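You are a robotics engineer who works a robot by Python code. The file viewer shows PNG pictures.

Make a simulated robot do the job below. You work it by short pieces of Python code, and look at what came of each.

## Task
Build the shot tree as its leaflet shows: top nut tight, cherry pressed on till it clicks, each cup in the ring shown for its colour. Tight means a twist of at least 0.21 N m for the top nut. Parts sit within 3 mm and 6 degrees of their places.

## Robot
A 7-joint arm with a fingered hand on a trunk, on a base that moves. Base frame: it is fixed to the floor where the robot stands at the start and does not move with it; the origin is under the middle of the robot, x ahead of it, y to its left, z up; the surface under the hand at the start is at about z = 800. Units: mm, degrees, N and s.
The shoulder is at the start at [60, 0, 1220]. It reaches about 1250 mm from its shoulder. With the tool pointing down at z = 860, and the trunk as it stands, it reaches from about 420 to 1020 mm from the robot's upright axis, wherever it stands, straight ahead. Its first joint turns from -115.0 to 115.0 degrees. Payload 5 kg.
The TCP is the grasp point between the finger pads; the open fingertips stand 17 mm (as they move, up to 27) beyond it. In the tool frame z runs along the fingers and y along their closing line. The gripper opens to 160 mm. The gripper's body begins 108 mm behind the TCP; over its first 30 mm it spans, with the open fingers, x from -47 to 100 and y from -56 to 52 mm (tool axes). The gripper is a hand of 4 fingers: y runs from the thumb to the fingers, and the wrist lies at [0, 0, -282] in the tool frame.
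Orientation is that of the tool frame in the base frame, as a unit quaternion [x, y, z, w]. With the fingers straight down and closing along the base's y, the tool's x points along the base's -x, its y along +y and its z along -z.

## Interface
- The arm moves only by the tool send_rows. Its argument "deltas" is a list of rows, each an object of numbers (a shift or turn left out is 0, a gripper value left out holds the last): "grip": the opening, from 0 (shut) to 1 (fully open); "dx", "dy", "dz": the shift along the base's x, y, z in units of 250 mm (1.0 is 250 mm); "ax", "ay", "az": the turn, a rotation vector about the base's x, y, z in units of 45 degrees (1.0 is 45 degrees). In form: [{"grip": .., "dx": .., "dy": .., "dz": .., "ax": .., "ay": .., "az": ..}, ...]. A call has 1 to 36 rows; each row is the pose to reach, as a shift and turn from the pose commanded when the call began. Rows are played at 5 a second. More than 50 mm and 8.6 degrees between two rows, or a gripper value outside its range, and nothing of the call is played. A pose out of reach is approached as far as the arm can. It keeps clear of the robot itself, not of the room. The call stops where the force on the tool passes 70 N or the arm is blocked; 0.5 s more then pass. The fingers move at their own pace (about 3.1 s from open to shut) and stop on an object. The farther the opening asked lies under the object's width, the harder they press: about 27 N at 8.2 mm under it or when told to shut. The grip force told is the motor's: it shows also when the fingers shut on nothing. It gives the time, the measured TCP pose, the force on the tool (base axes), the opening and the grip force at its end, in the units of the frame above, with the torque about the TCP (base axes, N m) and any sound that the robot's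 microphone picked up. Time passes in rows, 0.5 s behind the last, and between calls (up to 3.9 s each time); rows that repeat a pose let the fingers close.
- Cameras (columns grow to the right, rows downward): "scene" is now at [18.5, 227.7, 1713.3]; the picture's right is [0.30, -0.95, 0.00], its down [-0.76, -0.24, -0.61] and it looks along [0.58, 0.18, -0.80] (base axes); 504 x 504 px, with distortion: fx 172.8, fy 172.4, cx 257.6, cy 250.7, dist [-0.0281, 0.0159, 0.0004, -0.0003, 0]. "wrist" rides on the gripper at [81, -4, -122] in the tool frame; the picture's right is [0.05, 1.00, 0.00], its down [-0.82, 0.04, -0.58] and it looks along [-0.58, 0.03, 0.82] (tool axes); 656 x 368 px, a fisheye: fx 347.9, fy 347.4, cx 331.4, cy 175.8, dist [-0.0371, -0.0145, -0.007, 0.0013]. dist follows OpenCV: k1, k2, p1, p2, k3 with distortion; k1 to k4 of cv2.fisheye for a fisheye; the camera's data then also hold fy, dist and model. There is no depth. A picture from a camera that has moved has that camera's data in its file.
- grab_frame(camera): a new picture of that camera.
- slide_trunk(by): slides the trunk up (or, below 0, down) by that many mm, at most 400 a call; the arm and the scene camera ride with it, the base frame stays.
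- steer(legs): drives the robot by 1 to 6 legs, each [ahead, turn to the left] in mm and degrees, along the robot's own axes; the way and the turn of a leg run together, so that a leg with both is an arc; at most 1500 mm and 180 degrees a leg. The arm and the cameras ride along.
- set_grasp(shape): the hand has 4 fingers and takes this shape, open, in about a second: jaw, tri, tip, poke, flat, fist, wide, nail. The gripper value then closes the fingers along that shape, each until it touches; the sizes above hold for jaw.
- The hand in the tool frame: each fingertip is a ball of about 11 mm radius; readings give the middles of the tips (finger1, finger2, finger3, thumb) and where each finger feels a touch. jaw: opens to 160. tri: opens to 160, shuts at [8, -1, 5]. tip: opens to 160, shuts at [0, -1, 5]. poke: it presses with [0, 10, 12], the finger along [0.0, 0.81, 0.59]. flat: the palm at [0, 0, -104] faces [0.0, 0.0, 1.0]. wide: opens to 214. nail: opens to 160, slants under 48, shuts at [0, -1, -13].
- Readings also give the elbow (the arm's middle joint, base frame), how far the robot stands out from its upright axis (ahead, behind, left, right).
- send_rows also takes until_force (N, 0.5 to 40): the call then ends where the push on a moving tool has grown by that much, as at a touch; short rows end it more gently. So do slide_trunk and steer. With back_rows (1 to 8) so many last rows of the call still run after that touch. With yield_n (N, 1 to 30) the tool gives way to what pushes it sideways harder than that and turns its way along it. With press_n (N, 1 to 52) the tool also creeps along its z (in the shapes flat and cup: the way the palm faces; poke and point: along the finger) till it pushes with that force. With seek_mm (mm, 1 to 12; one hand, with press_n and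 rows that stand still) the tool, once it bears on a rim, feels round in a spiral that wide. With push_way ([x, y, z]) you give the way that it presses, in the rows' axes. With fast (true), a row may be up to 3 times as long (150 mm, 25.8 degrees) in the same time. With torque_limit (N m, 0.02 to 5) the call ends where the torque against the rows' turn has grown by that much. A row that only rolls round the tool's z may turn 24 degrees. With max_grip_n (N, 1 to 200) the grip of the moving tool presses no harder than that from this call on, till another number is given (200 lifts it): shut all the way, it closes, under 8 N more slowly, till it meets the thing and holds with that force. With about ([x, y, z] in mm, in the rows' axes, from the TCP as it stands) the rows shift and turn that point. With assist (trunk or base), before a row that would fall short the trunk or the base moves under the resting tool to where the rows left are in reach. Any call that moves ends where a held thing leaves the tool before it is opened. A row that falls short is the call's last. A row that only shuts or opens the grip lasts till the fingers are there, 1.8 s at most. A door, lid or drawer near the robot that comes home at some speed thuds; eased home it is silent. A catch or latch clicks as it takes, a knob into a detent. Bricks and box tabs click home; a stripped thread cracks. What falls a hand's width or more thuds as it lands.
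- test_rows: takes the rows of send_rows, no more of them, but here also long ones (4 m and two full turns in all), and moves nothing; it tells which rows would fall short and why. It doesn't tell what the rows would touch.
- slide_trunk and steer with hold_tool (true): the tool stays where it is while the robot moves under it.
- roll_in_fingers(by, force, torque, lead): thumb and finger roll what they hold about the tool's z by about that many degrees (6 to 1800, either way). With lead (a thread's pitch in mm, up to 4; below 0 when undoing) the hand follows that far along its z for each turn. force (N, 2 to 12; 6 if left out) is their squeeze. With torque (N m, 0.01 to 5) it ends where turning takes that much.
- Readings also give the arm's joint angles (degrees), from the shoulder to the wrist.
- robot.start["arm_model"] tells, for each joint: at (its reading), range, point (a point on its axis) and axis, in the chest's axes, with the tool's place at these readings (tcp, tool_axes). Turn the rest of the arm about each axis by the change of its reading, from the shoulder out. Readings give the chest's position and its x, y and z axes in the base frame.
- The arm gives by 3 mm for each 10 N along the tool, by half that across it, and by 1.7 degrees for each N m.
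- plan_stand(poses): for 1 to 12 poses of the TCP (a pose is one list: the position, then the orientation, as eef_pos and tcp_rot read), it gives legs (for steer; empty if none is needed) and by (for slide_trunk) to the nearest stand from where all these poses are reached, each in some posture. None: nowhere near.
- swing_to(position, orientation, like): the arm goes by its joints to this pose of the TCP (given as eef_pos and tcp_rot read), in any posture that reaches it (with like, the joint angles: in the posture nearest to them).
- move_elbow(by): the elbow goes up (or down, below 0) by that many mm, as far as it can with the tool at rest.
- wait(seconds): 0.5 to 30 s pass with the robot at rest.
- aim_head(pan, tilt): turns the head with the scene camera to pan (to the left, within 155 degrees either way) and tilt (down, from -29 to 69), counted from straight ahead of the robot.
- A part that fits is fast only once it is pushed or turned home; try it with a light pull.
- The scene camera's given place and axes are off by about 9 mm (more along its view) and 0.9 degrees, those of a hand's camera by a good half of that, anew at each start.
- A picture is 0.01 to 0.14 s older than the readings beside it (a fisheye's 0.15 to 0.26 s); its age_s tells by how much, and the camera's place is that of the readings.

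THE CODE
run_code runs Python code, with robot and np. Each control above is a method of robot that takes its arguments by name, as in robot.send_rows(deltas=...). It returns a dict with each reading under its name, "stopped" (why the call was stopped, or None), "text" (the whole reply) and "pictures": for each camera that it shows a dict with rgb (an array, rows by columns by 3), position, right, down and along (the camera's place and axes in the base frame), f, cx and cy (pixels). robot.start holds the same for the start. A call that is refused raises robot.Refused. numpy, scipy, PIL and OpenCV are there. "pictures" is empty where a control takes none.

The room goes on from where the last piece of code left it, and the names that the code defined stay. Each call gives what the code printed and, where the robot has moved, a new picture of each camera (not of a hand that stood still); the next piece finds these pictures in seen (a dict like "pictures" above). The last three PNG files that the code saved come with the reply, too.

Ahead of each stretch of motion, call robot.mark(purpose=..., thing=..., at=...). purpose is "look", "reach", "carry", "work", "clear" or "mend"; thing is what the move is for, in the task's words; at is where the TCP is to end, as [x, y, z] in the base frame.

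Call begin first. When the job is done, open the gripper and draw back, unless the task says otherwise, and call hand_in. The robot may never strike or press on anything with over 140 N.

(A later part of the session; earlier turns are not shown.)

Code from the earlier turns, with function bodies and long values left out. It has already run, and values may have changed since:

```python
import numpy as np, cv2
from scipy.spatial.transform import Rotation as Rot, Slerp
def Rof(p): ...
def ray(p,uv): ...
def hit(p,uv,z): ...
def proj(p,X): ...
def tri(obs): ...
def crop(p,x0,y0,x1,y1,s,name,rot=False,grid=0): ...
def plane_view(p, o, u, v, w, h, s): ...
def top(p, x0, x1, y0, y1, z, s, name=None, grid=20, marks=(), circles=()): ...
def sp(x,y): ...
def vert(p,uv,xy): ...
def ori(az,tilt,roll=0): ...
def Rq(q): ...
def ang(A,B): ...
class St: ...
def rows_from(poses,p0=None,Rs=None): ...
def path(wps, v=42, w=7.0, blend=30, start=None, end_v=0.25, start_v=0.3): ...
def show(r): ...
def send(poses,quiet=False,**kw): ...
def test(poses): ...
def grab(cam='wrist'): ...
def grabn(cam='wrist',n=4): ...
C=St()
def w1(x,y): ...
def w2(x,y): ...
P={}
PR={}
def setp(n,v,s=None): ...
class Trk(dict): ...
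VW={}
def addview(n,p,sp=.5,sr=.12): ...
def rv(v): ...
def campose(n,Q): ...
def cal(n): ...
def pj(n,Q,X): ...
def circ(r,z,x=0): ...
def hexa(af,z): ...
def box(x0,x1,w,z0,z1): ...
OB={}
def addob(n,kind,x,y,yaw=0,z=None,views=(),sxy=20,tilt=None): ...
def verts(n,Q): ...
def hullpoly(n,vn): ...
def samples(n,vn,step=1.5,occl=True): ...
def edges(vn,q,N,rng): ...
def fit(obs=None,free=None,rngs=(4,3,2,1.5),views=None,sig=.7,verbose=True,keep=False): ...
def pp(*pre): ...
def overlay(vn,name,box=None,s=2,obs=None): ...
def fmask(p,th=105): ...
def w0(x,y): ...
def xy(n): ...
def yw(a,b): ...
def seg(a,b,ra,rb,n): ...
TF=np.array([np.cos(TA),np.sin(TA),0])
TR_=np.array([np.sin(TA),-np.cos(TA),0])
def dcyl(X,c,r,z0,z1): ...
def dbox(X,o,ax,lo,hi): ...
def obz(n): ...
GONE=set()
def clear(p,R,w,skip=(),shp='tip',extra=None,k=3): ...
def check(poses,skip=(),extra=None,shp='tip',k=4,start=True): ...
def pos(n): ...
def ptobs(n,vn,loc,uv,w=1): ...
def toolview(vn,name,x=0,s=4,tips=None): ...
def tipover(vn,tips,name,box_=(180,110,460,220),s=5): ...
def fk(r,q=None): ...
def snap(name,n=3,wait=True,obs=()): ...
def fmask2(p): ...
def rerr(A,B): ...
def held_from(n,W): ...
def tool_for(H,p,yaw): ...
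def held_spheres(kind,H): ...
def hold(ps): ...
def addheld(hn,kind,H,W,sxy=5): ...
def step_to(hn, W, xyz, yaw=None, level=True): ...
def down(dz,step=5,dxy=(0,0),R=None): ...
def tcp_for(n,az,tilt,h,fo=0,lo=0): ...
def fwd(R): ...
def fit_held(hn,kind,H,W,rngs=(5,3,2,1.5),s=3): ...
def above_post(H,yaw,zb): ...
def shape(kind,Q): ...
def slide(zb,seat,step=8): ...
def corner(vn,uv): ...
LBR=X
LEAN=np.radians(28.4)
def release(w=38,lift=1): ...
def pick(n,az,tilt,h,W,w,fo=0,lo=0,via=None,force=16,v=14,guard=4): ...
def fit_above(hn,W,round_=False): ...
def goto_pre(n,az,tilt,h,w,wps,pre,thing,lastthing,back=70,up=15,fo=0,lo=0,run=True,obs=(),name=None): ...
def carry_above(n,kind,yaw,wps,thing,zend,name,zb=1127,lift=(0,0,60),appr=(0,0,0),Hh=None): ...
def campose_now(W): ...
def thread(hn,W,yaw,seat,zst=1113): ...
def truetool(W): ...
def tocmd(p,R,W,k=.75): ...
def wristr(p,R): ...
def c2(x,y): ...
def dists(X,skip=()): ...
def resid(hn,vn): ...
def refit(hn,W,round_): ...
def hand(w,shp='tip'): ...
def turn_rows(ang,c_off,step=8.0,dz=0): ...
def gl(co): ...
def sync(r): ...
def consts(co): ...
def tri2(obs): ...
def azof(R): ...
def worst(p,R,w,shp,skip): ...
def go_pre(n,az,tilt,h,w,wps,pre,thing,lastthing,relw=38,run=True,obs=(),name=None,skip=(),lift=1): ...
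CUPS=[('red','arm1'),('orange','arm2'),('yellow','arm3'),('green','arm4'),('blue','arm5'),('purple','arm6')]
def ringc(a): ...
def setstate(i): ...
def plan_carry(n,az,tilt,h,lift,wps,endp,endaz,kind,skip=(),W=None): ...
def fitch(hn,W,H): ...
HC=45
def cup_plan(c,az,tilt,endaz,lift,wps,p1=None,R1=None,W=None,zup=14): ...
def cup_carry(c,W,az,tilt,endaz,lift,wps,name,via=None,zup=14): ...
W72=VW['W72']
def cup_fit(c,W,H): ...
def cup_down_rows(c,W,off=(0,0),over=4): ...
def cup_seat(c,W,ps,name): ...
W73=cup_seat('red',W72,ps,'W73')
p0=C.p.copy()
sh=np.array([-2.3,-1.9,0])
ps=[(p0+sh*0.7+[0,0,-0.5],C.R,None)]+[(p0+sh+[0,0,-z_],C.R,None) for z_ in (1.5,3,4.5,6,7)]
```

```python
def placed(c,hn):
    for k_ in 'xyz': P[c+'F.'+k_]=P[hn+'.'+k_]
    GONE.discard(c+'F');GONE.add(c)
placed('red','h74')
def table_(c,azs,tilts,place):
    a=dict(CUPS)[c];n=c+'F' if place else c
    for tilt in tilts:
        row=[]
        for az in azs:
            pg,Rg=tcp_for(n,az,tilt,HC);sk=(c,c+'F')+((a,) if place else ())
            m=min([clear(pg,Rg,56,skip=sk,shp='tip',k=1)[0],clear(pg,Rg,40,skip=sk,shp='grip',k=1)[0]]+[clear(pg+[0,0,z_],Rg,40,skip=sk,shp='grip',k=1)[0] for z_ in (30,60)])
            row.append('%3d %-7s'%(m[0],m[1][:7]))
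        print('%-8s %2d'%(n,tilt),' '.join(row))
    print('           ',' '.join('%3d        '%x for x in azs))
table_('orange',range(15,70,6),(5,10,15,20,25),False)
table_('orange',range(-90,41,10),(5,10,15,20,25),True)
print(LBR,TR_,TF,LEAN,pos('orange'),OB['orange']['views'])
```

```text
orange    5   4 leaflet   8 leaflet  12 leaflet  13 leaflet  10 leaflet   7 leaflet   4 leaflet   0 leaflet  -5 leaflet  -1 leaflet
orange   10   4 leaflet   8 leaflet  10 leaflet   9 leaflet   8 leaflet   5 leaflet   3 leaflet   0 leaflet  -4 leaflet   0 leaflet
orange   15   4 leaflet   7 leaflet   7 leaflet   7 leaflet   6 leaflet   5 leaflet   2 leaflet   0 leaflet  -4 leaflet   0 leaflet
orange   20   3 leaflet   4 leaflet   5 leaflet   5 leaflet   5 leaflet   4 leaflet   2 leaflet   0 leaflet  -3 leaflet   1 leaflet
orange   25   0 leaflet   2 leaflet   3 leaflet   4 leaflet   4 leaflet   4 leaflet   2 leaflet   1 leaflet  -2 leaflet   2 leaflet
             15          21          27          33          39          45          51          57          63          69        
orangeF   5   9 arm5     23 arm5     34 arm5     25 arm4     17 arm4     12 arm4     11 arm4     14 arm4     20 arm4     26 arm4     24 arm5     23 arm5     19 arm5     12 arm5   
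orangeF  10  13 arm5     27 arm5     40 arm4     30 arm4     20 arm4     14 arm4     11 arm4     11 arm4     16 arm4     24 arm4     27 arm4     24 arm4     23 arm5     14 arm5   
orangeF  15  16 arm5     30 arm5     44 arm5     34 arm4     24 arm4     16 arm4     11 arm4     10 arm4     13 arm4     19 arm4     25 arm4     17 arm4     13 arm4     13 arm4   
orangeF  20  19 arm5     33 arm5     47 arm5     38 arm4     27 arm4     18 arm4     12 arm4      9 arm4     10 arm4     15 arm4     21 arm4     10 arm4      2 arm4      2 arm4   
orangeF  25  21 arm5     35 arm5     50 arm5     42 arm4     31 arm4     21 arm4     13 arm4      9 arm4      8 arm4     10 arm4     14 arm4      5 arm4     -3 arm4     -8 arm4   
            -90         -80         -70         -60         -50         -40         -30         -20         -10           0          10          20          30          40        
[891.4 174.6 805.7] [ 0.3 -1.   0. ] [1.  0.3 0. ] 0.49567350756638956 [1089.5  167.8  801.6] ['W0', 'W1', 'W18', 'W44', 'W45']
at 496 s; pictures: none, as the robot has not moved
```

```python
for az,tilt in [(33,0),(33,5),(33,10),(40,5),(40,10),(27,10),(46,10)]:
    pg,Rg=tcp_for('orange',az,tilt,HC);print(az,tilt)
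    for off in ([0,0,0],[0,0,20],[0,0,40],np.r_[TR_[:2]*20,45],np.r_[TR_[:2]*50,55],np.r_[TR_[:2]*90-TF[:2]*20,70]):
        print('   ',np.round(off),clear(pg+off,Rg,56,skip=('orange','table'),k=2),clear(pg+off,Rg,40,skip=('orange','table'),shp='grip',k=1))
pg,Rg=tcp_for('orange',35,8,HC)
print(robot.plan_stand(poses=[[float(x) for x in pg]+[float(x) for x in Rot.from_matrix(Rg).as_quat()]])['text'])
overlay('W73','a.png',box=(0,110,260,300),s=4,obs=['orange'])
```

```text
33 0
    [0 0 0] [(1.9, 'wall', 'wrist'), (25.6, 'leaflet', 'palm')] [(1.9, 'wall', 'wrist')]
    [ 0  0 20] [(1.9, 'wall', 'wrist'), (20.9, 'leaflet', 'palm')] [(1.9, 'wall', 'wrist')]
    [ 0  0 40] [(1.9, 'wall', 'wrist'), (18.3, 'leaflet', 'palm')] [(1.9, 'wall', 'wrist')]
    [  5. -19.  45.] [(1.9, 'wall', 'wrist'), (29.7, 'leaflet', 'idle30')] [(1.9, 'wall', 'wrist')]
    [ 13. -48.  55.] [(1.9, 'wall', 'wrist'), (34.0, 'leaflet', 'idle30')] [(1.9, 'wall', 'wrist')]
    [  3. -92.  70.] [(21.9, 'wall', 'wrist'), (32.9, 'leaflet', 'idle30')] [(21.9, 'wall', 'wrist')]
33 5
    [0 0 0] [(17.4, 'wall', 'palm'), (24.6, 'leaflet', 'wrist')] [(17.4, 'wall', 'palm')]
    [ 0  0 20] [(17.4, 'wall', 'palm'), (21.6, 'leaflet', 'palm')] [(17.4, 'wall', 'palm')]
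    [ 0  0 40] [(17.4, 'wall', 'palm'), (18.4, 'leaflet', 'palm')] [(17.4, 'wall', 'palm')]
    [  5. -19.  45.] [(17.4, 'wall', 'palm'), (26.7, 'leaflet', 'idle30')] [(17.4, 'wall', 'palm')]
    [ 13. -48.  55.] [(17.4, 'wall', 'palm'), (32.9, 'leaflet', 'idle30')] [(17.4, 'wall', 'palm')]
    [  3. -92.  70.] [(33.3, 'leaflet', 'idle30'), (37.4, 'wall', 'palm')] [(33.3, 'leaflet', 'idle30')]
33 10
    [0 0 0] [(25.2, 'leaflet', 'wrist'), (27.6, 'wall', 'palm')] [(24.3, 'leaflet', 'gidle30')]
    [ 0  0 20] [(22.1, 'leaflet', 'palm'), (27.6, 'wall', 'palm')] [(22.1, 'leaflet', 'palm')]
    [ 0  0 40] [(18.3, 'leaflet', 'palm'), (27.6, 'wall', 'palm')] [(18.3, 'leaflet', 'palm')]
    [  5. -19.  45.] [(24.3, 'leaflet', 'idle30'), (27.6, 'wall', 'palm')] [(24.3, 'leaflet', 'idle30')]
    [ 13. -48.  55.] [(27.6, 'wall', 'palm'), (32.2, 'leaflet', 'idle30')] [(27.6, 'wall', 'palm')]
    [  3. -92.  70.] [(33.7, 'leaflet', 'idle30'), (47.6, 'wall', 'palm')] [(33.7, 'leaflet', 'idle30')]
40 5
    [0 0 0] [(13.7, 'wall', 'palm'), (26.8, 'leaflet', 'wrist')] [(13.7, 'wall', 'palm')]
    [ 0  0 20] [(13.7, 'wall', 'palm'), (26.2, 'leaflet', 'palm')] [(13.7, 'wall', 'palm')]
    [ 0  0 40] [(13.7, 'wall', 'palm'), (19.3, 'leaflet', 'idle30')] [(13.7, 'wall', 'palm')]
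    [  5. -19.  45.] [(13.7, 'wall', 'palm'), (22.6, 'leaflet', 'idle30')] [(13.7, 'wall', 'palm')]
    [ 13. -48.  55.] [(13.7, 'wall', 'palm'), (26.3, 'leaflet', 'idle30')] [(13.7, 'wall', 'palm')]
    [  3. -92.  70.] [(33.7, 'wall', 'palm'), (37.4, 'leaflet', 'idle30')] [(33.7, 'wall', 'palm')]
40 10
    [0 0 0] [(23.4, 'wall', 'palm'), (29.6, 'leaflet', 'wrist')] [(23.4, 'wall', 'palm')]
    [ 0  0 20] [(23.4, 'wall', 'palm'), (25.7, 'leaflet', 'idle30')] [(23.4, 'wall', 'palm')]
    [ 0  0 40] [(16.8, 'leaflet', 'idle30'), (23.4, 'wall', 'palm')] [(16.8, 'leaflet', 'idle30')]
    [  5. -19.  45.] [(21.1, 'leaflet', 'idle30'), (23.4, 'wall', 'palm')] [(21.1, 'leaflet', 'idle30')]
    [ 13. -48.  55.] [(23.4, 'wall', 'palm'), (26.4, 'leaflet', 'idle30')] [(23.4, 'wall', 'palm')]
    [  3. -92.  70.] [(38.1, 'leaflet', 'idle30'), (43.4, 'wall', 'palm')] [(38.1, 'leaflet', 'idle30')]
27 10
    [0 0 0] [(19.6, 'leaflet', 'palm'), (31.7, 'wall', 'palm')] [(19.6, 'leaflet', 'palm')]
    [ 0  0 20] [(17.0, 'leaflet', 'palm'), (31.7, 'wall', 'palm')] [(17.0, 'leaflet', 'palm')]
    [ 0  0 40] [(14.8, 'leaflet', 'palm'), (31.7, 'wall', 'palm')] [(14.8, 'leaflet', 'palm')]
    [  5. -19.  45.] [(26.5, 'leaflet', 'idle30'), (31.7, 'wall', 'palm')] [(26.5, 'leaflet', 'idle30')]
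    [ 13. -48.  55.] [(31.7, 'wall', 'palm'), (36.4, 'leaflet', 'idle30')] [(31.7, 'wall', 'palm')]
    [  3. -92.  70.] [(35.0, 'leaflet', 'idle30'), (51.7, 'wall', 'palm')] [(35.0, 'leaflet', 'idle30')]
46 10
    [0 0 0] [(20.2, 'wall', 'palm'), (33.1, 'leaflet', 'idle30')] [(20.2, 'wall', 'palm')]
    [ 0  0 20] [(20.2, 'wall', 'palm'), (23.9, 'leaflet', 'idle30')] [(20.2, 'wall', 'palm')]
    [ 0  0 40] [(14.7, 'leaflet', 'idle30'), (20.2, 'wall', 'palm')] [(14.7, 'leaflet', 'idle30')]
    [  5. -19.  45.] [(17.6, 'leaflet', 'idle30'), (20.2, 'wall', 'palm')] [(17.6, 'leaflet', 'idle30')]
    [ 13. -48.  55.] [(20.2, 'wall', 'palm'), (21.9, 'leaflet', 'idle30')] [(20.2, 'wall', 'palm')]
    [  3. -92.  70.] [(39.3, 'leaflet', 'idle-30'), (40.2, 'wall', 'palm')] [(39.3, 'leaflet', 'idle-30')]
legs: [[150.0, 0.0]]
by: 0.0
at 496 s; pictures: scene, wrist, a.png
```

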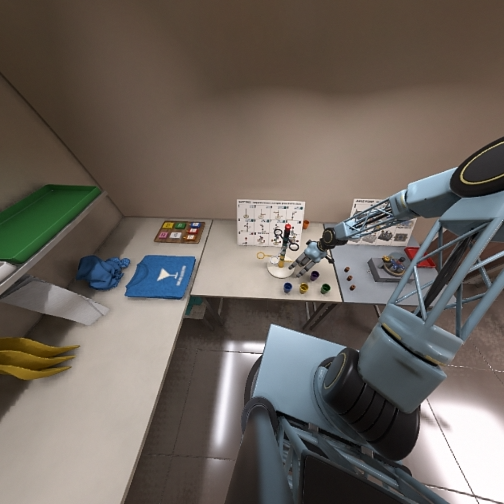

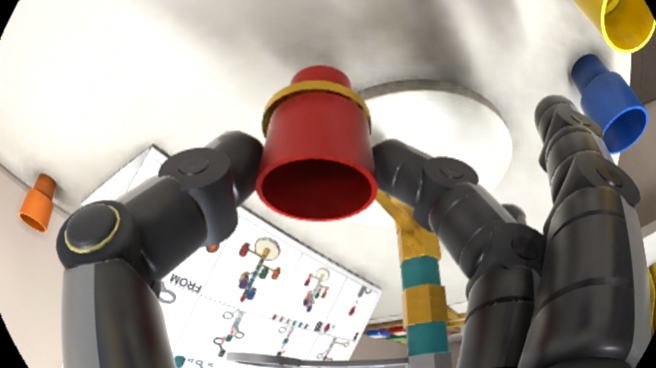

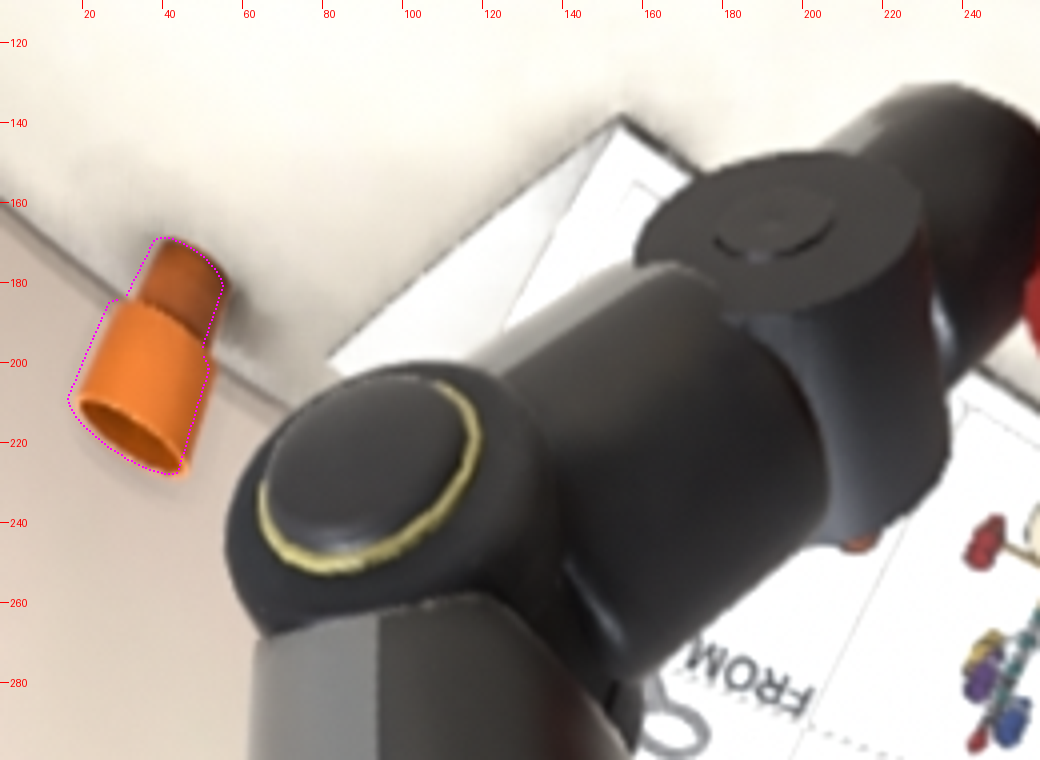

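```python
c73=cal('W73')
for uv in [(1,160),(30,183),(70,211),(81.5,199),(154.5,138)]: print(uv,hit(c73,uv,801.6))
for az,tilt in [(36,12),(36,16),(40,20),(40,25),(44,30)]:
    pg,Rg=tcp_for('orange',az,tilt,HC);print(az,tilt)
    for off in ([0,0,0],[0,0,20],np.r_[TR_[:2]*8,36],np.r_[TR_[:2]*25,45],np.r_[TR_[:2]*60-TF[:2]*10,55],np.r_[TR_[:2]*100-TF[:2]*40,70]):
        print('   ',np.round(off),clear(pg+off,Rg,56,skip=('table',),k=3),clear(pg+off,Rg,40,skip=('orange','table'),shp='grip',k=1))
    test([(np.array([760,80,960.]),ori(65,20),56),(np.array([950,20,960.]),ori(az,tilt),56),(pg+np.r_[TR_[:2]*60,55],Rg,56),(pg+[0,0,36],Rg,56),(pg,Rg,56)])
```

```text
(1, 160) [1161.5  107.3  801.6]
(30, 183) [1147.2  165.   801.6]
(70, 211) [1132.   238.4  801.6]
(81.5, 199) [1072.9  222.5  801.6]
(154.5, 138) [889.6 177.3 801.6]
36 12
    [0 0 0] [(7.2, 'orange', 'th_0'), (28.3, 'leaflet', 'palm'), (29.8, 'wall', 'palm')] [(23.2, 'leaflet', 'gidle30')]
    [ 0  0 20] [(8.6, 'orange', 'f2_0'), (24.0, 'leaflet', 'palm'), (29.8, 'wall', 'palm')] [(24.0, 'leaflet', 'palm')]
    [ 2. -8. 36.] [(13.8, 'orange', 'f2_0'), (21.6, 'leaflet', 'idle30'), (29.8, 'wall', 'palm')] [(21.6, 'leaflet', 'idle30')]
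    [  6. -24.  45.] [(20.0, 'orange', 'f2_0'), (24.3, 'leaflet', 'idle30'), (29.8, 'wall', 'palm')] [(24.3, 'leaflet', 'idle30')]
    [  6. -61.  55.] [(25.6, 'leaflet', 'idle30'), (31.7, 'orange', 'f2_0'), (39.8, 'wall', 'palm')] [(25.6, 'leaflet', 'idle30')]
    [ -13. -107.   70.] [(41.1, 'leaflet', 'idle30'), (69.8, 'wall', 'palm'), (72.3, 'orange', 'f2_0')] [(41.1, 'leaflet', 'idle30')]
every row is in reach
fingertips at the last pose, as now bent (base frame): [[1007.0, 232.0, 843.0], [1072.0, 193.0, 846.0], [1057.0, 263.0, 853.0], [1108.0, 142.0, 848.0]]
36 16
    [0 0 0] [(7.2, 'orange', 'th_0'), (28.4, 'leaflet', 'palm'), (37.9, 'wall', 'palm')] [(21.2, 'leaflet', 'gidle30')]
    [ 0  0 20] [(8.7, 'orange', 'f2_0'), (23.7, 'leaflet', 'idle30'), (37.9, 'wall', 'palm')] [(23.7, 'leaflet', 'idle30')]
    [ 2. -8. 36.] [(13.8, 'orange', 'f2_0'), (20.3, 'leaflet', 'idle30'), (37.9, 'wall', 'palm')] [(20.3, 'leaflet', 'idle30')]
    [  6. -24.  45.] [(20.0, 'orange', 'f2_0'), (23.5, 'leaflet', 'idle30'), (37.9, 'wall', 'palm')] [(23.5, 'leaflet', 'idle30')]
    [  6. -61.  55.] [(26.1, 'leaflet', 'idle30'), (31.7, 'orange', 'f2_0'), (47.9, 'wall', 'palm')] [(26.1, 'leaflet', 'idle30')]
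    [ -13. -107.   70.] [(40.6, 'leaflet', 'idle-30'), (71.6, 'leaflet2', 'th_1'), (72.3, 'orange', 'f2_0')] [(40.6, 'leaflet', 'idle-30')]
every row is in reach
fingertips at the last pose, as now bent (base frame): [[1007.0, 232.0, 840.0], [1072.0, 193.0, 846.0], [1057.0, 263.0, 855.0], [1108.0, 142.0, 848.0]]
40 20
    [0 0 0] [(7.2, 'orange', 'th_0'), (30.6, 'leaflet', 'palm'), (41.3, 'wall', 'th_0')] [(19.2, 'leaflet', 'gidle30')]
    [ 0  0 20] [(8.7, 'orange', 'f2_0'), (22.5, 'leaflet', 'idle30'), (41.3, 'wall', 'th_0')] [(22.5, 'leaflet', 'idle30')]
    [ 2. -8. 36.] [(13.9, 'orange', 'f2_0'), (18.7, 'leaflet', 'idle30'), (41.3, 'wall', 'th_0')] [(18.7, 'leaflet', 'idle30')]
    [  6. -24.  45.] [(20.1, 'orange', 'f2_0'), (21.7, 'leaflet', 'idle30'), (41.3, 'wall', 'th_0')] [(21.7, 'leaflet', 'idle30')]
    [  6. -61.  55.] [(23.7, 'leaflet', 'idle30'), (32.5, 'orange', 'f2_0'), (51.3, 'wall', 'th_0')] [(23.7, 'leaflet', 'idle30')]
    [ -13. -107.   70.] [(35.2, 'leaflet', 'idle-30'), (70.8, 'leaflet2', 'th_1'), (74.1, 'orange', 'f2_0')] [(35.2, 'leaflet', 'idle-30')]
every row is in reach
fingertips at the last pose, as now bent (base frame): [[1003.0, 227.0, 838.0], [1071.0, 192.0, 846.0], [1050.0, 260.0, 857.0], [1110.0, 143.0, 848.0]]
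40 25
    [0 0 0] [(7.2, 'orange', 'th_0'), (29.8, 'leaflet', 'palm'), (41.3, 'wall', 'th_0')] [(16.8, 'leaflet', 'gidle30')]
    [ 0  0 20] [(8.7, 'orange', 'f2_0'), (21.8, 'leaflet', 'idle30'), (41.3, 'wall', 'th_0')] [(21.8, 'leaflet', 'idle30')]
    [ 2. -8. 36.] [(14.0, 'orange', 'f2_0'), (18.2, 'leaflet', 'idle30'), (41.3, 'wall', 'th_0')] [(18.2, 'leaflet', 'idle30')]
    [  6. -24.  45.] [(20.1, 'orange', 'f2_0'), (21.8, 'leaflet', 'idle30'), (41.3, 'wall', 'th_0')] [(21.8, 'leaflet', 'idle30')]
    [  6. -61.  55.] [(24.7, 'leaflet', 'idle30'), (32.5, 'orange', 'f2_0'), (51.3, 'wall', 'th_0')] [(24.7, 'leaflet', 'idle30')]
    [ -13. -107.   70.] [(34.2, 'leaflet', 'idle-30'), (68.5, 'leaflet2', 'th_1'), (74.1, 'orange', 'f2_0')] [(34.2, 'leaflet', 'idle-30')]
every row is in reach
fingertips at the last pose, as now bent (base frame): [[1004.0, 227.0, 836.0], [1071.0, 192.0, 846.0], [1049.0, 259.0, 859.0], [1110.0, 143.0, 848.0]]
44 30
    [0 0 0] [(7.2, 'orange', 'th_0'), (30.7, 'leaflet', 'idle30'), (38.9, 'wall', 'th_0')] [(14.5, 'leaflet', 'gidle30')]
    [ 0  0 20] [(8.7, 'orange', 'f2_0'), (21.9, 'leaflet', 'idle30'), (38.9, 'wall', 'th_0')] [(21.9, 'leaflet', 'idle30')]
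    [ 2. -8. 36.] [(14.1, 'orange', 'f2_0'), (18.2, 'leaflet', 'idle30'), (38.9, 'wall', 'th_0')] [(18.2, 'leaflet', 'idle30')]
    [  6. -24.  45.] [(20.1, 'orange', 'f2_0'), (21.1, 'leaflet', 'idle30'), (38.9, 'wall', 'th_0')] [(21.1, 'leaflet', 'idle30')]
    [  6. -61.  55.] [(25.0, 'leaflet', 'idle30'), (33.5, 'orange', 'f2_0'), (48.9, 'wall', 'th_0')] [(25.0, 'leaflet', 'idle30')]
    [ -13. -107.   70.] [(32.5, 'leaflet', 'idle-30'), (66.9, 'leaflet2', 'th_1'), (76.0, 'orange', 'f2_0')] [(32.5, 'leaflet', 'idle-30')]
every row is in reach
fingertips at the last pose, as now bent (base frame): [[1001.0, 222.0, 834.0], [1069.0, 190.0, 846.0], [1042.0, 256.0, 862.0], [1111.0, 145.0, 848.0]]
at 496 s; pictures: scene, wrist
```

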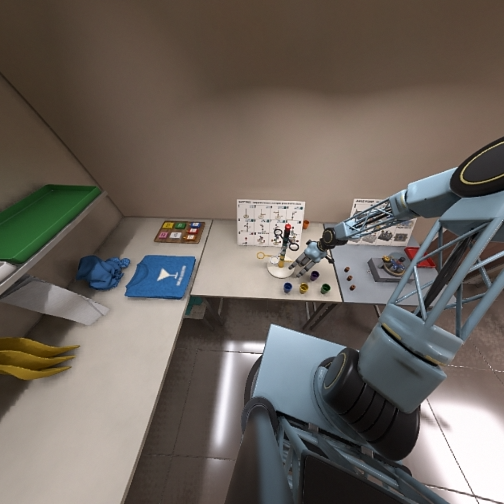

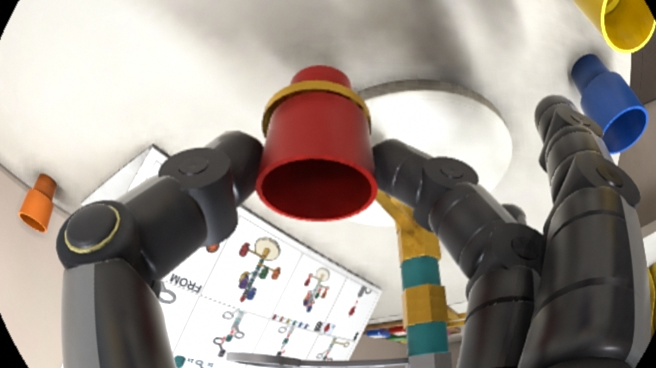

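```python
pgo,Rgo=tcp_for('orange',37,16,HC)
def oo(r_,f_,z_): return pgo+np.r_[TR_[:2]*r_+TF[:2]*f_,z_]
wps=[((718,105,940),None,56),((850,10,935),(50,18),56),(oo(125,-90,65),(38,16),56),(oo(105,-15,56),(37,16),56),(oo(55,0,50),(37,16),56)]
ps=go_pre('orange',37,16,HC,56,wps,oo(14,0,44)-pgo,'orange cup','red cup',relw=56,run=False)
for p_,R_,g_ in ps: print(p_,clear(p_,R_,g_,k=2))
```

```text
rows 19 clear [(0.6, 'redF', 'f2_0', 0), (7.9, 'arm1', 'f2_0', 0), (19.0, 'leaflet', 'idle30', 18), (19.7, 'orange', 'f2_0', 18), (32.7, 'yellow', 'idle30', 0)]
rows 14 clear [(19.0, 'leaflet', 'idle30', 12), (19.7, 'orange', 'f2_0', 12), (37.2, 'redF', 'f2_0', 0), (37.2, 'wall', 'palm', 11), (53.2, 'leaflet2', 'th_1', 7)]
every row is in reach
fingertips at the last pose, as now bent (base frame): [[1010.0, 217.0, 884.0], [1075.0, 179.0, 890.0], [1059.0, 249.0, 899.0], [1112.0, 129.0, 892.0]]
rows 6 clear [(21.0, 'leaflet', 'idle30', 0), (33.0, 'table', 'f2_0', 4), (37.2, 'wall', 'palm', 0), (40.8, 'leafstay', 'idle-30', 4)]
[732.2 142.7 887.6] [(6.8, 'redF', 'f2_0'), (12.0, 'arm1', 'f2_0')]
[732.2 142.7 888.1] [(6.8, 'redF', 'f2_0'), (12.4, 'arm1', 'f2_0')]
[729.6 135.8 897.6] [(7.1, 'redF', 'f2_0'), (20.2, 'arm1', 'f2_0')]
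[724.  120.9 918.1] [(15.6, 'redF', 'f2_0'), (40.7, 'arm1', 'f2_0')]
[730.6  97.8 937.6] [(30.4, 'redF', 'f2_0'), (59.6, 'arm1', 'f2_0')]
[760.5  74.4 938.4] [(32.7, 'redF', 'f2_0'), (61.2, 'arm1', 'f2_0')]
[793.   51.  937.2] [(51.7, 'redF', 'idle-30'), (70.9, 'purple', 'idle30')]
[826.1  30.1 935.7] [(48.9, 'redF', 'idle-30'), (70.1, 'purple', 'idle30')]
[861.6  17.7 933.3] [(51.9, 'redF', 'idle30'), (75.8, 'arm1', 'idle30')]
[899.5  14.1 929.9] [(63.5, 'redF', 'idle30'), (82.8, 'arm1', 'idle30')]
[939.1  16.9 925.9] [(86.6, 'redF', 'idle30'), (96.1, 'leaflet', 'idle-30')]
[978.9  19.9 921.9] [(63.9, 'leaflet', 'idle-30'), (83.6, 'leaflet2', 'th_1')]
[1018.2   24.3  917.8] [(44.8, 'leaflet', 'idle-30'), (58.7, 'leaflet2', 'th_1')]
[1054.9   37.1  913.4] [(42.9, 'leaflet', 'idle-30'), (53.3, 'leaflet2', 'th_1')]
[1088.3   57.2  908.8] [(52.3, 'leaflet', 'idle30'), (63.6, 'orange', 'f2_0')]
[1100.9   90.2  904.3] [(35.5, 'orange', 'f2_0'), (38.2, 'leaflet', 'idle30')]
[1099.1  123.6  900. ] [(23.6, 'orange', 'f2_0'), (29.8, 'leaflet', 'idle30')]
[1093.9  144.7  896.9] [(20.5, 'orange', 'f2_0'), (22.5, 'leaflet', 'idle30')]
[1091.4  154.3  895.4] [(19.0, 'leaflet', 'idle30'), (19.7, 'orange', 'f2_0')]
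at 496 s; pictures: scene, wrist
```

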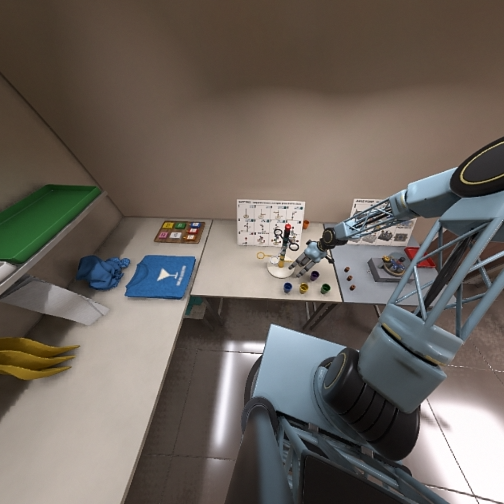

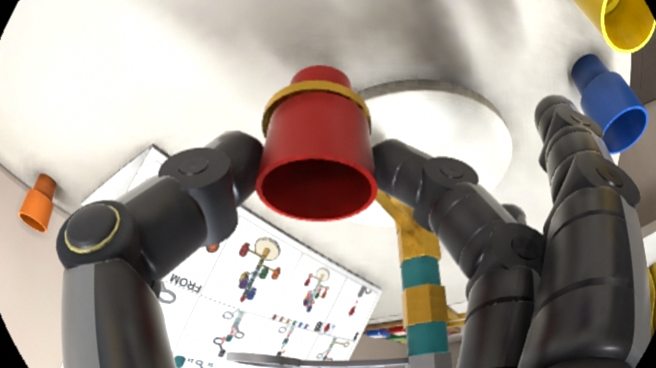

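```python
W75=go_pre('orange',37,16,HC,56,wps,oo(14,0,44)-pgo,'orange cup','red cup',relw=56,name='W75')
```

```text
rows 19 clear [(0.6, 'redF', 'f2_0', 0), (7.9, 'arm1', 'f2_0', 0), (19.0, 'leaflet', 'idle30', 18), (19.7, 'orange', 'f2_0', 18), (32.7, 'yellow', 'idle30', 0)]
rows 14 clear [(19.0, 'leaflet', 'idle30', 12), (19.7, 'orange', 'f2_0', 12), (37.2, 'redF', 'f2_0', 0), (37.2, 'wall', 'palm', 11), (53.2, 'leaflet2', 'th_1', 7)]
every row is in reach
fingertips at the last pose, as now bent (base frame): [[1010.0, 217.0, 884.0], [1075.0, 179.0, 890.0], [1059.0, 249.0, 899.0], [1112.0, 129.0, 892.0]]
rows 6 clear [(21.0, 'leaflet', 'idle30', 0), (33.0, 'table', 'f2_0', 4), (37.2, 'wall', 'palm', 0), (40.8, 'leafstay', 'idle-30', 4)]
t 501.7 pos [1093.4  154.6  895.5] cmd [1091.4  154.3  895.4] dR 0.27 F [-0.4, -0.1, -0.3] T [0.04, 0.01, -0.02] w 55.5 ff 0.0 stopped None
  q [4.6, 67.3, 25.0, 59.4, -21.3, 43.2, -109.9] tips [[29.8, 123.0, -14.8], [0.8, 38.2, 7.0], [-29.8, 121.8, -11.4], [-0.3, -41.1, 4.0]]
  > joints allow a turn about the tool's z of: [320.0, -70.0]
orange/W75 0.61
W75.tx=-0.13(0.37) W75.rx=0.08(0.10) W75.ty=-0.67(0.36) W75.ry=-0.03(0.11) W75.tz=0.56(0.43) W75.rz=-0.01(0.12)
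orange.x=1089.48(0.40) orange.y=167.87(0.33)
bias [1.6 1.4 0.5] [-0.3  0.1 -0.1] [639.2, -19.8, 1375.1]
at 502 s; pictures: scene, wrist, a.png
```

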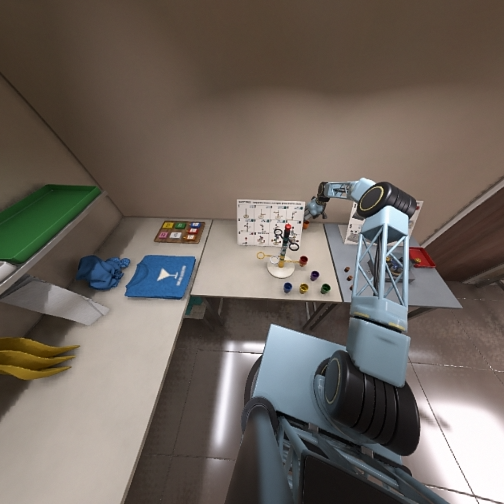

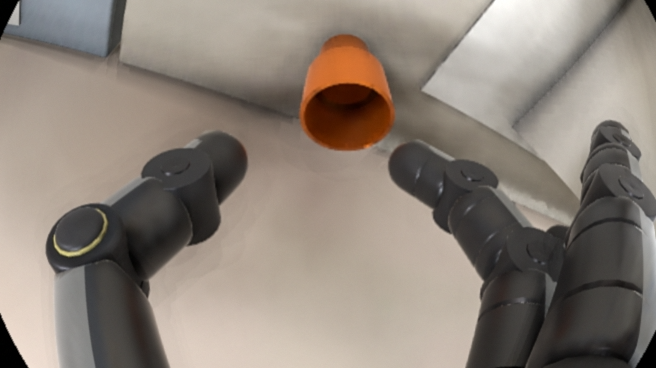

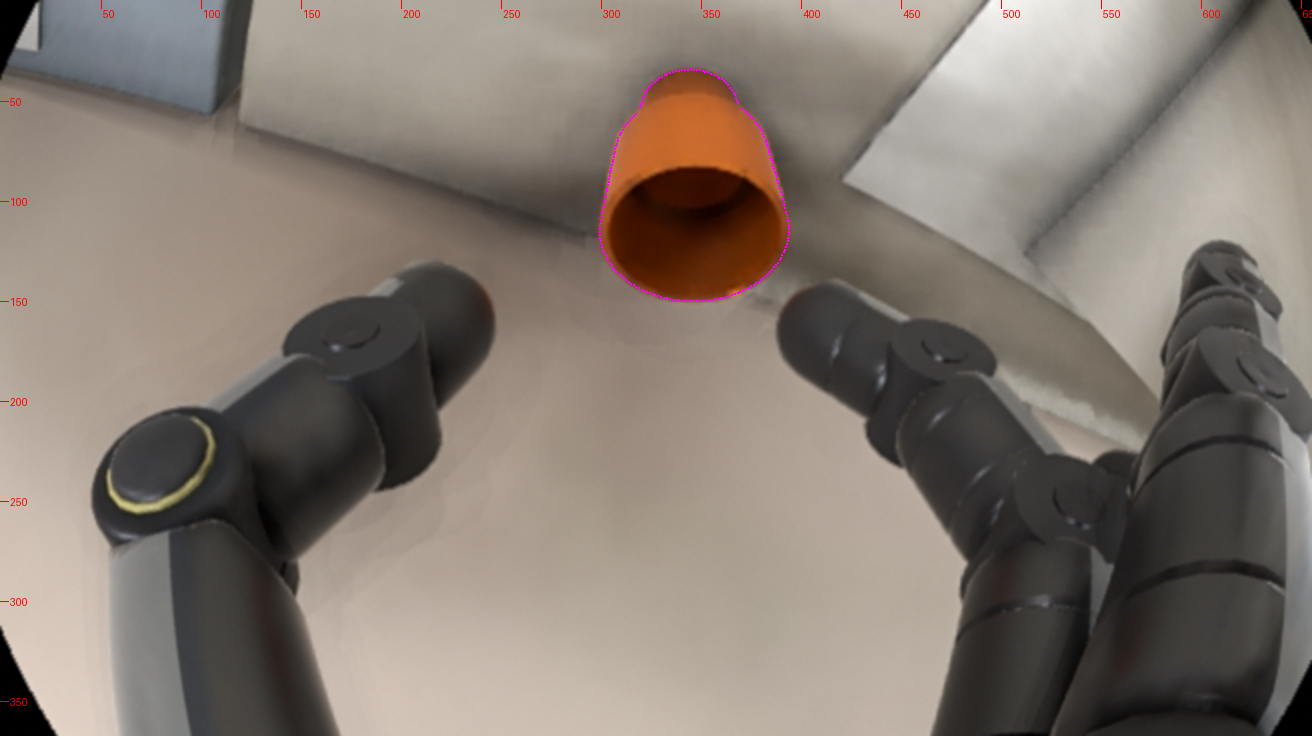

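```python
wpo=[(oo(60,0,30),37),(oo(115,-30,45),37),((965,30,985),35),((880,150,1150),28),((810,370,1150),18),((695,415,1050),12)]
pa,H=cup_plan('orange',37,16,10,[0,0,20],wpo)
print(len(pa));test([(pgo,Rgo,56)]+pa[:35])
for p_,R_,g_ in pa: print(p_,clear(p_,R_,40,skip=('orange',),shp='grip',extra=held_spheres('cup',H),k=2))
```

```text
rows 29 clear [(14.7, 'arm2', 'held', 27), (15.1, 'table', 'held', 0), (28.1, 'leaflet', 'idle30', 0), (33.5, 'arm4', 'th_1', 27), (36.2, 'arm5', 'th_1', 26), (37.1, 'wall', 'palm', 0)]
29
every row is in reach
fingertips at the last pose, as now bent (base frame): [[625.0, 503.0, 979.0], [674.0, 425.0, 967.0], [683.0, 512.0, 994.0], [686.0, 347.0, 971.0]]
[1088.1  167.4  862.7] [(11.2, 'table', 'held'), (26.7, 'leaflet', 'palm')]
[1091.9  152.7  874.1] [(22.5, 'table', 'held'), (29.1, 'leaflet', 'idle30')]
[1099.5  117.1  880.4] [(28.9, 'table', 'held'), (38.9, 'wall', 'palm')]
[1096.1   81.7  888.4] [(36.8, 'table', 'held'), (44.1, 'leaflet', 'idle30')]
[1082.5   53.6  900. ] [(48.5, 'table', 'held'), (53.7, 'leaflet', 'idle30')]
[1055.8   44.   919.6] [(37.3, 'leaflet', 'idle-30'), (61.0, 'leaflet2', 'th_1')]
[1025.8   39.4  941.2] [(30.2, 'leaflet', 'idle-30'), (72.7, 'leaflet2', 'th_1')]
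[995.8  34.9 962.9] [(47.7, 'leaflet', 'idle-30'), (96.3, 'leaflet2', 'th_1')]
[970.2  37.3 986.3] [(64.8, 'leaflet', 'gidle-30'), (106.4, 'arm3', 'idle30')]
[ 951.1   50.1 1012.3] [(75.7, 'leaflet', 'gidle-30'), (99.3, 'arm3', 'idle30')]
[ 936.6   70.1 1040.1] [(87.5, 'leaflet', 'gidle-30'), (101.4, 'arm3', 'idle30')]
[ 922.3   90.3 1068. ] [(105.6, 'leaflet', 'gidle-30'), (109.7, 'arm3', 'gidle30')]
[ 907.9  110.6 1095.8] [(101.0, 'nutF', 'idle30'), (101.8, 'arm6', 'idle30')]
[ 893.6  131.1 1123.3] [(79.7, 'nutF', 'idle30'), (80.7, 'cherryF', 'idle30')]
[ 880.2  156.2 1142.4] [(62.0, 'cherryF', 'idle30'), (62.8, 'nutF', 'idle30')]
[ 868.1  187.6 1149.9] [(53.3, 'cherryF', 'idle30'), (56.9, 'nutF', 'idle30')]
[ 856.7  223.1 1150. ] [(55.4, 'cherryF', 'idle30'), (62.9, 'nutF', 'gidle30')]
[ 845.4  258.7 1150. ] [(58.6, 'cherryF', 'cam'), (71.4, 'nutF', 'gidle30')]
[ 834.1  294.3 1150. ] [(51.6, 'cherryF', 'cam'), (72.4, 'arm5', 'held')]
[ 822.8  329.8 1150. ] [(51.6, 'cherryF', 'cam'), (65.9, 'arm5', 'held')]
[ 807.7  359.4 1144.4] [(49.5, 'cherryF', 'cam'), (61.1, 'arm5', 'held')]
[ 786.1  378.6 1129. ] [(50.4, 'arm5', 'held'), (53.7, 'cherryF', 'cam')]
[ 759.5  389.8 1106.1] [(40.8, 'arm5', 'held'), (51.9, 'cherryF', 'th_1')]
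[ 732.5  400.3 1082.6] [(39.3, 'arm5', 'th_0'), (44.5, 'nutF', 'th_1')]
[ 706.5  409.4 1058.5] [(44.6, 'arm5', 'th_0'), (48.8, 'nutF', 'th_1')]
[ 689.6  405.3 1029.8] [(46.3, 'arm5', 'th_1'), (48.5, 'arm6', 'th_1')]
[ 681.5  392.6 1002.1] [(39.5, 'arm5', 'th_1'), (41.3, 's5', 'th_1')]
[678.  386.9 983.2] [(24.0, 'arm2', 'held'), (36.2, 'arm5', 'th_1')]
[678.  386.9 973.9] [(14.7, 'arm2', 'held'), (33.5, 'arm4', 'th_1')]
at 502 s; pictures: scene, wrist
```

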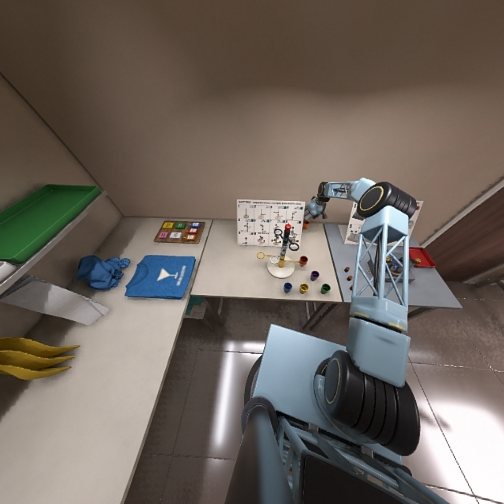

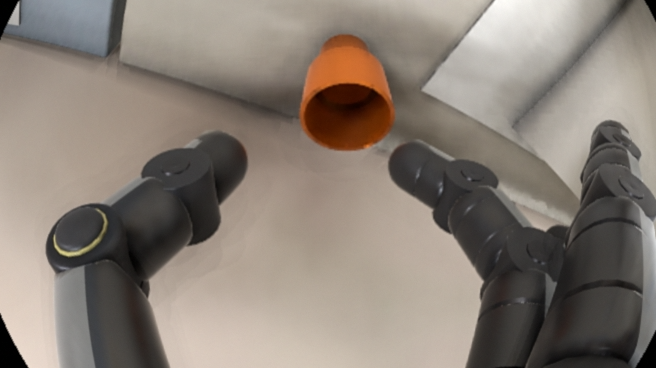

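```python
W76=cup_carry('orange',W75,37,16,10,[0,0,20],wpo,'W76',via=np.array([0,0,28.]))
```

```text
t 504.8 pos [1088.3  165.2  852.6] cmd [1086.8  166.6  852.1] dR 0.33 F [0.0, 0.7, -0.5] T [0.04, -0.06, -0.02] w 55.5 ff 0.0 stopped None
  q [3.8, 70.2, 24.6, 59.4, -21.7, 40.5, -109.3] tips [[29.8, 123.0, -14.8], [0.8, 38.2, 7.0], [-29.8, 121.8, -11.4], [-0.3, -41.1, 4.0]]
  > joints allow a turn about the tool's z of: [320.0, -80.0]
rows 29 clear [(15.1, 'arm2', 'held', 27), (15.5, 'table', 'held', 0), (27.1, 'leaflet', 'idle30', 0), (32.9, 'arm4', 'th_1', 27), (35.9, 'arm5', 'th_1', 26), (37.2, 's4', 'th_1', 26)]
t 506.3 pos [1088.4  165.4  852.5] cmd [1086.8  166.6  852.1] dR 0.33 F [0.8, 0.3, 0.5] T [-0.01, -0.02, 0.0] w 40.4 ff 9.2 stopped None
  q [3.8, 70.2, 24.6, 59.4, -21.7, 40.4, -109.3] tips [[29.8, 111.1, -3.0], [0.0, 29.9, 6.2], [-29.8, 110.0, -2.9], [-0.4, -32.1, 3.9]]
  > mean force: [0.2, -0.08, 0.22]
  > touch: [-, [-0.5, 22.5, 5.5], -, [-2.6, -22.1, 4.0]]
  > joints allow a turn about the tool's z of: [320.0, -80.0]
t 513.2 pos [680.1 384.9 975.3] cmd [677.4 386.4 974.4] dR 0.22 F [0.1, -0.1, 0.6] T [0.01, -0.01, 0.01] w 40.2 ff 9.5 stopped None
  q [-34.4, 32.2, 6.7, 117.3, -34.7, 19.6, -28.7] tips [[30.1, 94.3, 4.0], [-0.3, 29.3, 5.7], [-30.7, 94.1, 4.5], [-0.4, -32.1, 3.9]]
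  > touch: [-, [-1.7, 21.9, 5.7], -, [-1.7, -21.3, 4.2]]
  > joints allow a turn about the tool's z of: [290.0, -170.0]
arm2/W76 0.49 h76/W76 0.62
arm2.x=707.98(0.26) arm2.y=266.81(0.12) arm2.a=102.56(0.12) arm2.z=905.67(0.33)
h76.x=684.43(0.29) h76.y=386.71(0.23) h76.z=924.90(0.25) h76.u=-0.57(0.43) h76.v=-0.98(0.64)
ring [680.8 388.6 910.3] cup off [ 3.6 -1.9 14.6]
cup axis at the pinch, in tool [-1.5 -0.3  6.7]
at 514 s; pictures: scene, wrist, a.png
```

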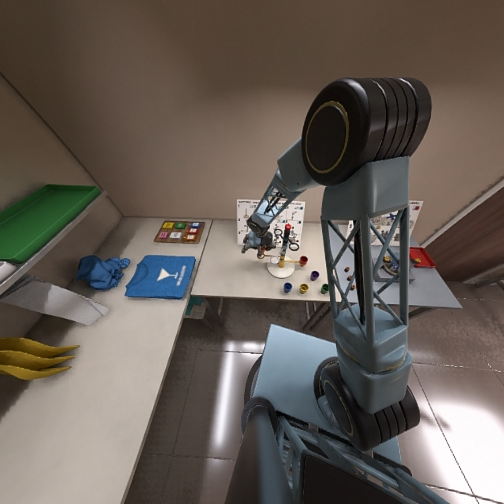

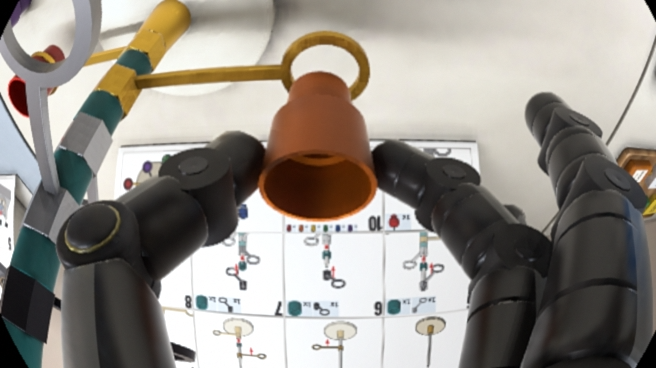

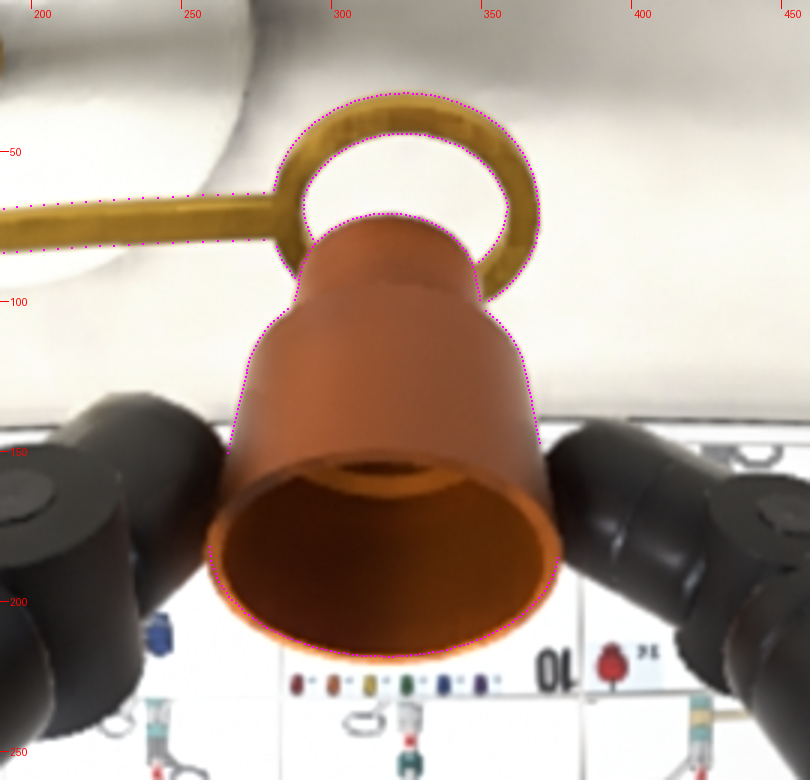

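```python
ps=cup_down_rows('orange',W76,off=(0.5,0.1),over=5);test(ps)
W77=cup_seat('orange',W76,ps,'W77')
```

```text
every row is in reach
fingertips at the last pose, as now bent (base frame): [[632.0, 476.0, 919.0], [672.0, 417.0, 924.0], [689.0, 486.0, 935.0], [682.0, 357.0, 925.0]]
t 516.5 pos [674.3 388.1 934.5] cmd [674.3 388.1 934.5] dR 0.00 F [0.1, 0.2, -0.1] T [0.02, 0.06, -0.06] w 36.4 ff 8.7 stopped stopped in row 11: the force on the tool changed by as much as was asked; the commanded pose now lies on the row's line, as far along as the tool got
  q [-36.2, 36.2, 4.6, 117.0, -35.6, 16.4, -26.8] tips [[30.1, 94.3, 4.0], [0.0, 27.4, 5.8], [-30.7, 94.1, 4.5], [-0.1, -31.1, 3.7]]
  > touch: [-, [-1.2, 20.8, 5.7], -, [-2.1, -22.4, 3.8]]
  > joints allow a turn about the tool's z of: [290.0, -170.0]
  > stopped in row 11: the force on the tool changed by as much as was asked; the commanded pose now lies on the row's line, as far along as the tool got
arm2/W76 0.49 arm2/W77 0.98 h77/W77 0.58
W77.tx=-0.11(0.34) W77.rx=0.06(0.10) W77.ty=-0.35(0.33) W77.ry=-0.01(0.10) W77.tz=-0.08(0.44) W77.rz=0.01(0.11)
h77.x=679.17(0.42) h77.y=386.14(0.37) h77.z=882.04(0.56) h77.u=-1.58(0.39) h77.v=1.52(1.36)
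seat error [-1.7 -2.4 -2.5] F [-0.16, 0.0, -0.09]
at 517 s; pictures: scene, wrist, a.png
```

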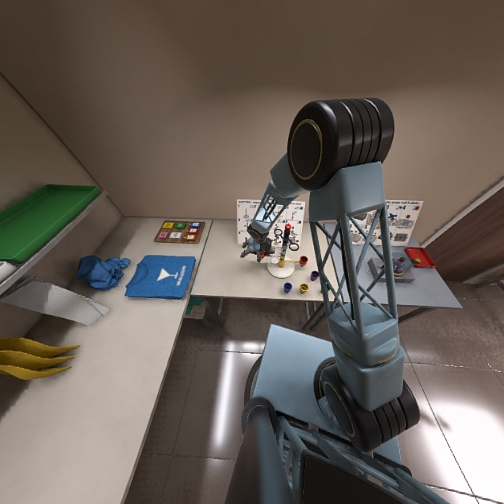

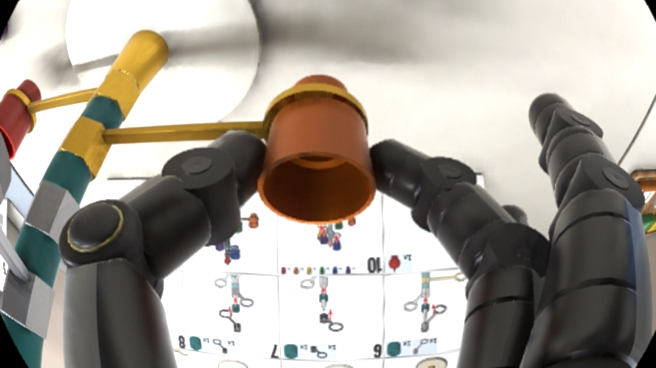

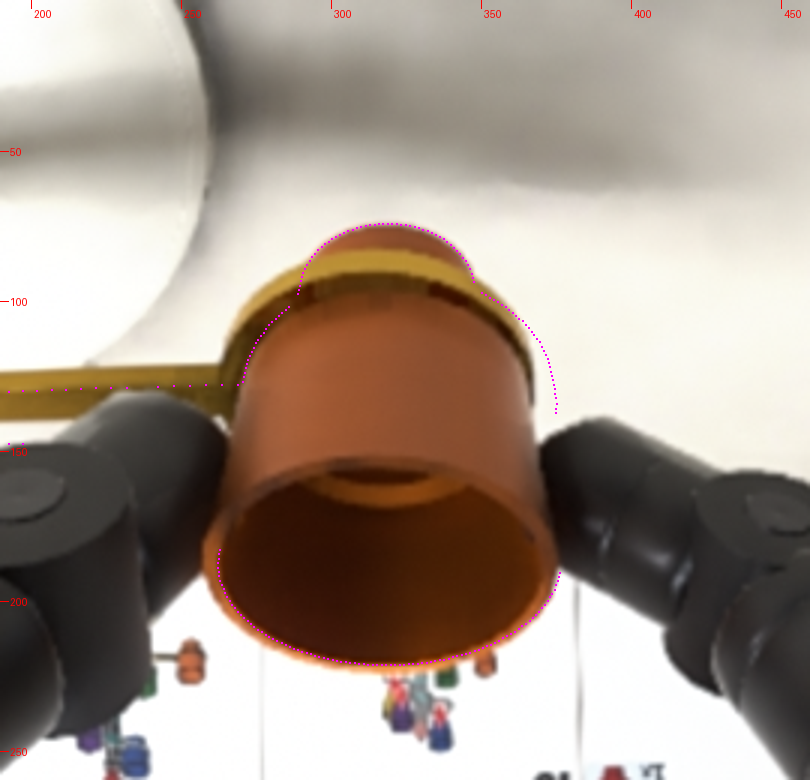

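```python
overlay('W77','a.png',box=(0,0,400,368),s=3,obs=['arm2','arm1','arm3','arm4','post','redF'])
overlay('W76','b.png',box=(0,0,400,368),s=3,obs=['arm2','arm1','arm3','arm4','post','redF'])
print(W77['tcp'],W77['rd'],W76['tcp'],W76['rd'])
```

```text
[674.8 386.2 933.4] [674.7 386.4 933.1] [680.4 386.9 975.9] [680.1 384.9 975.3]
at 517 s; pictures: a.png, b.png
```

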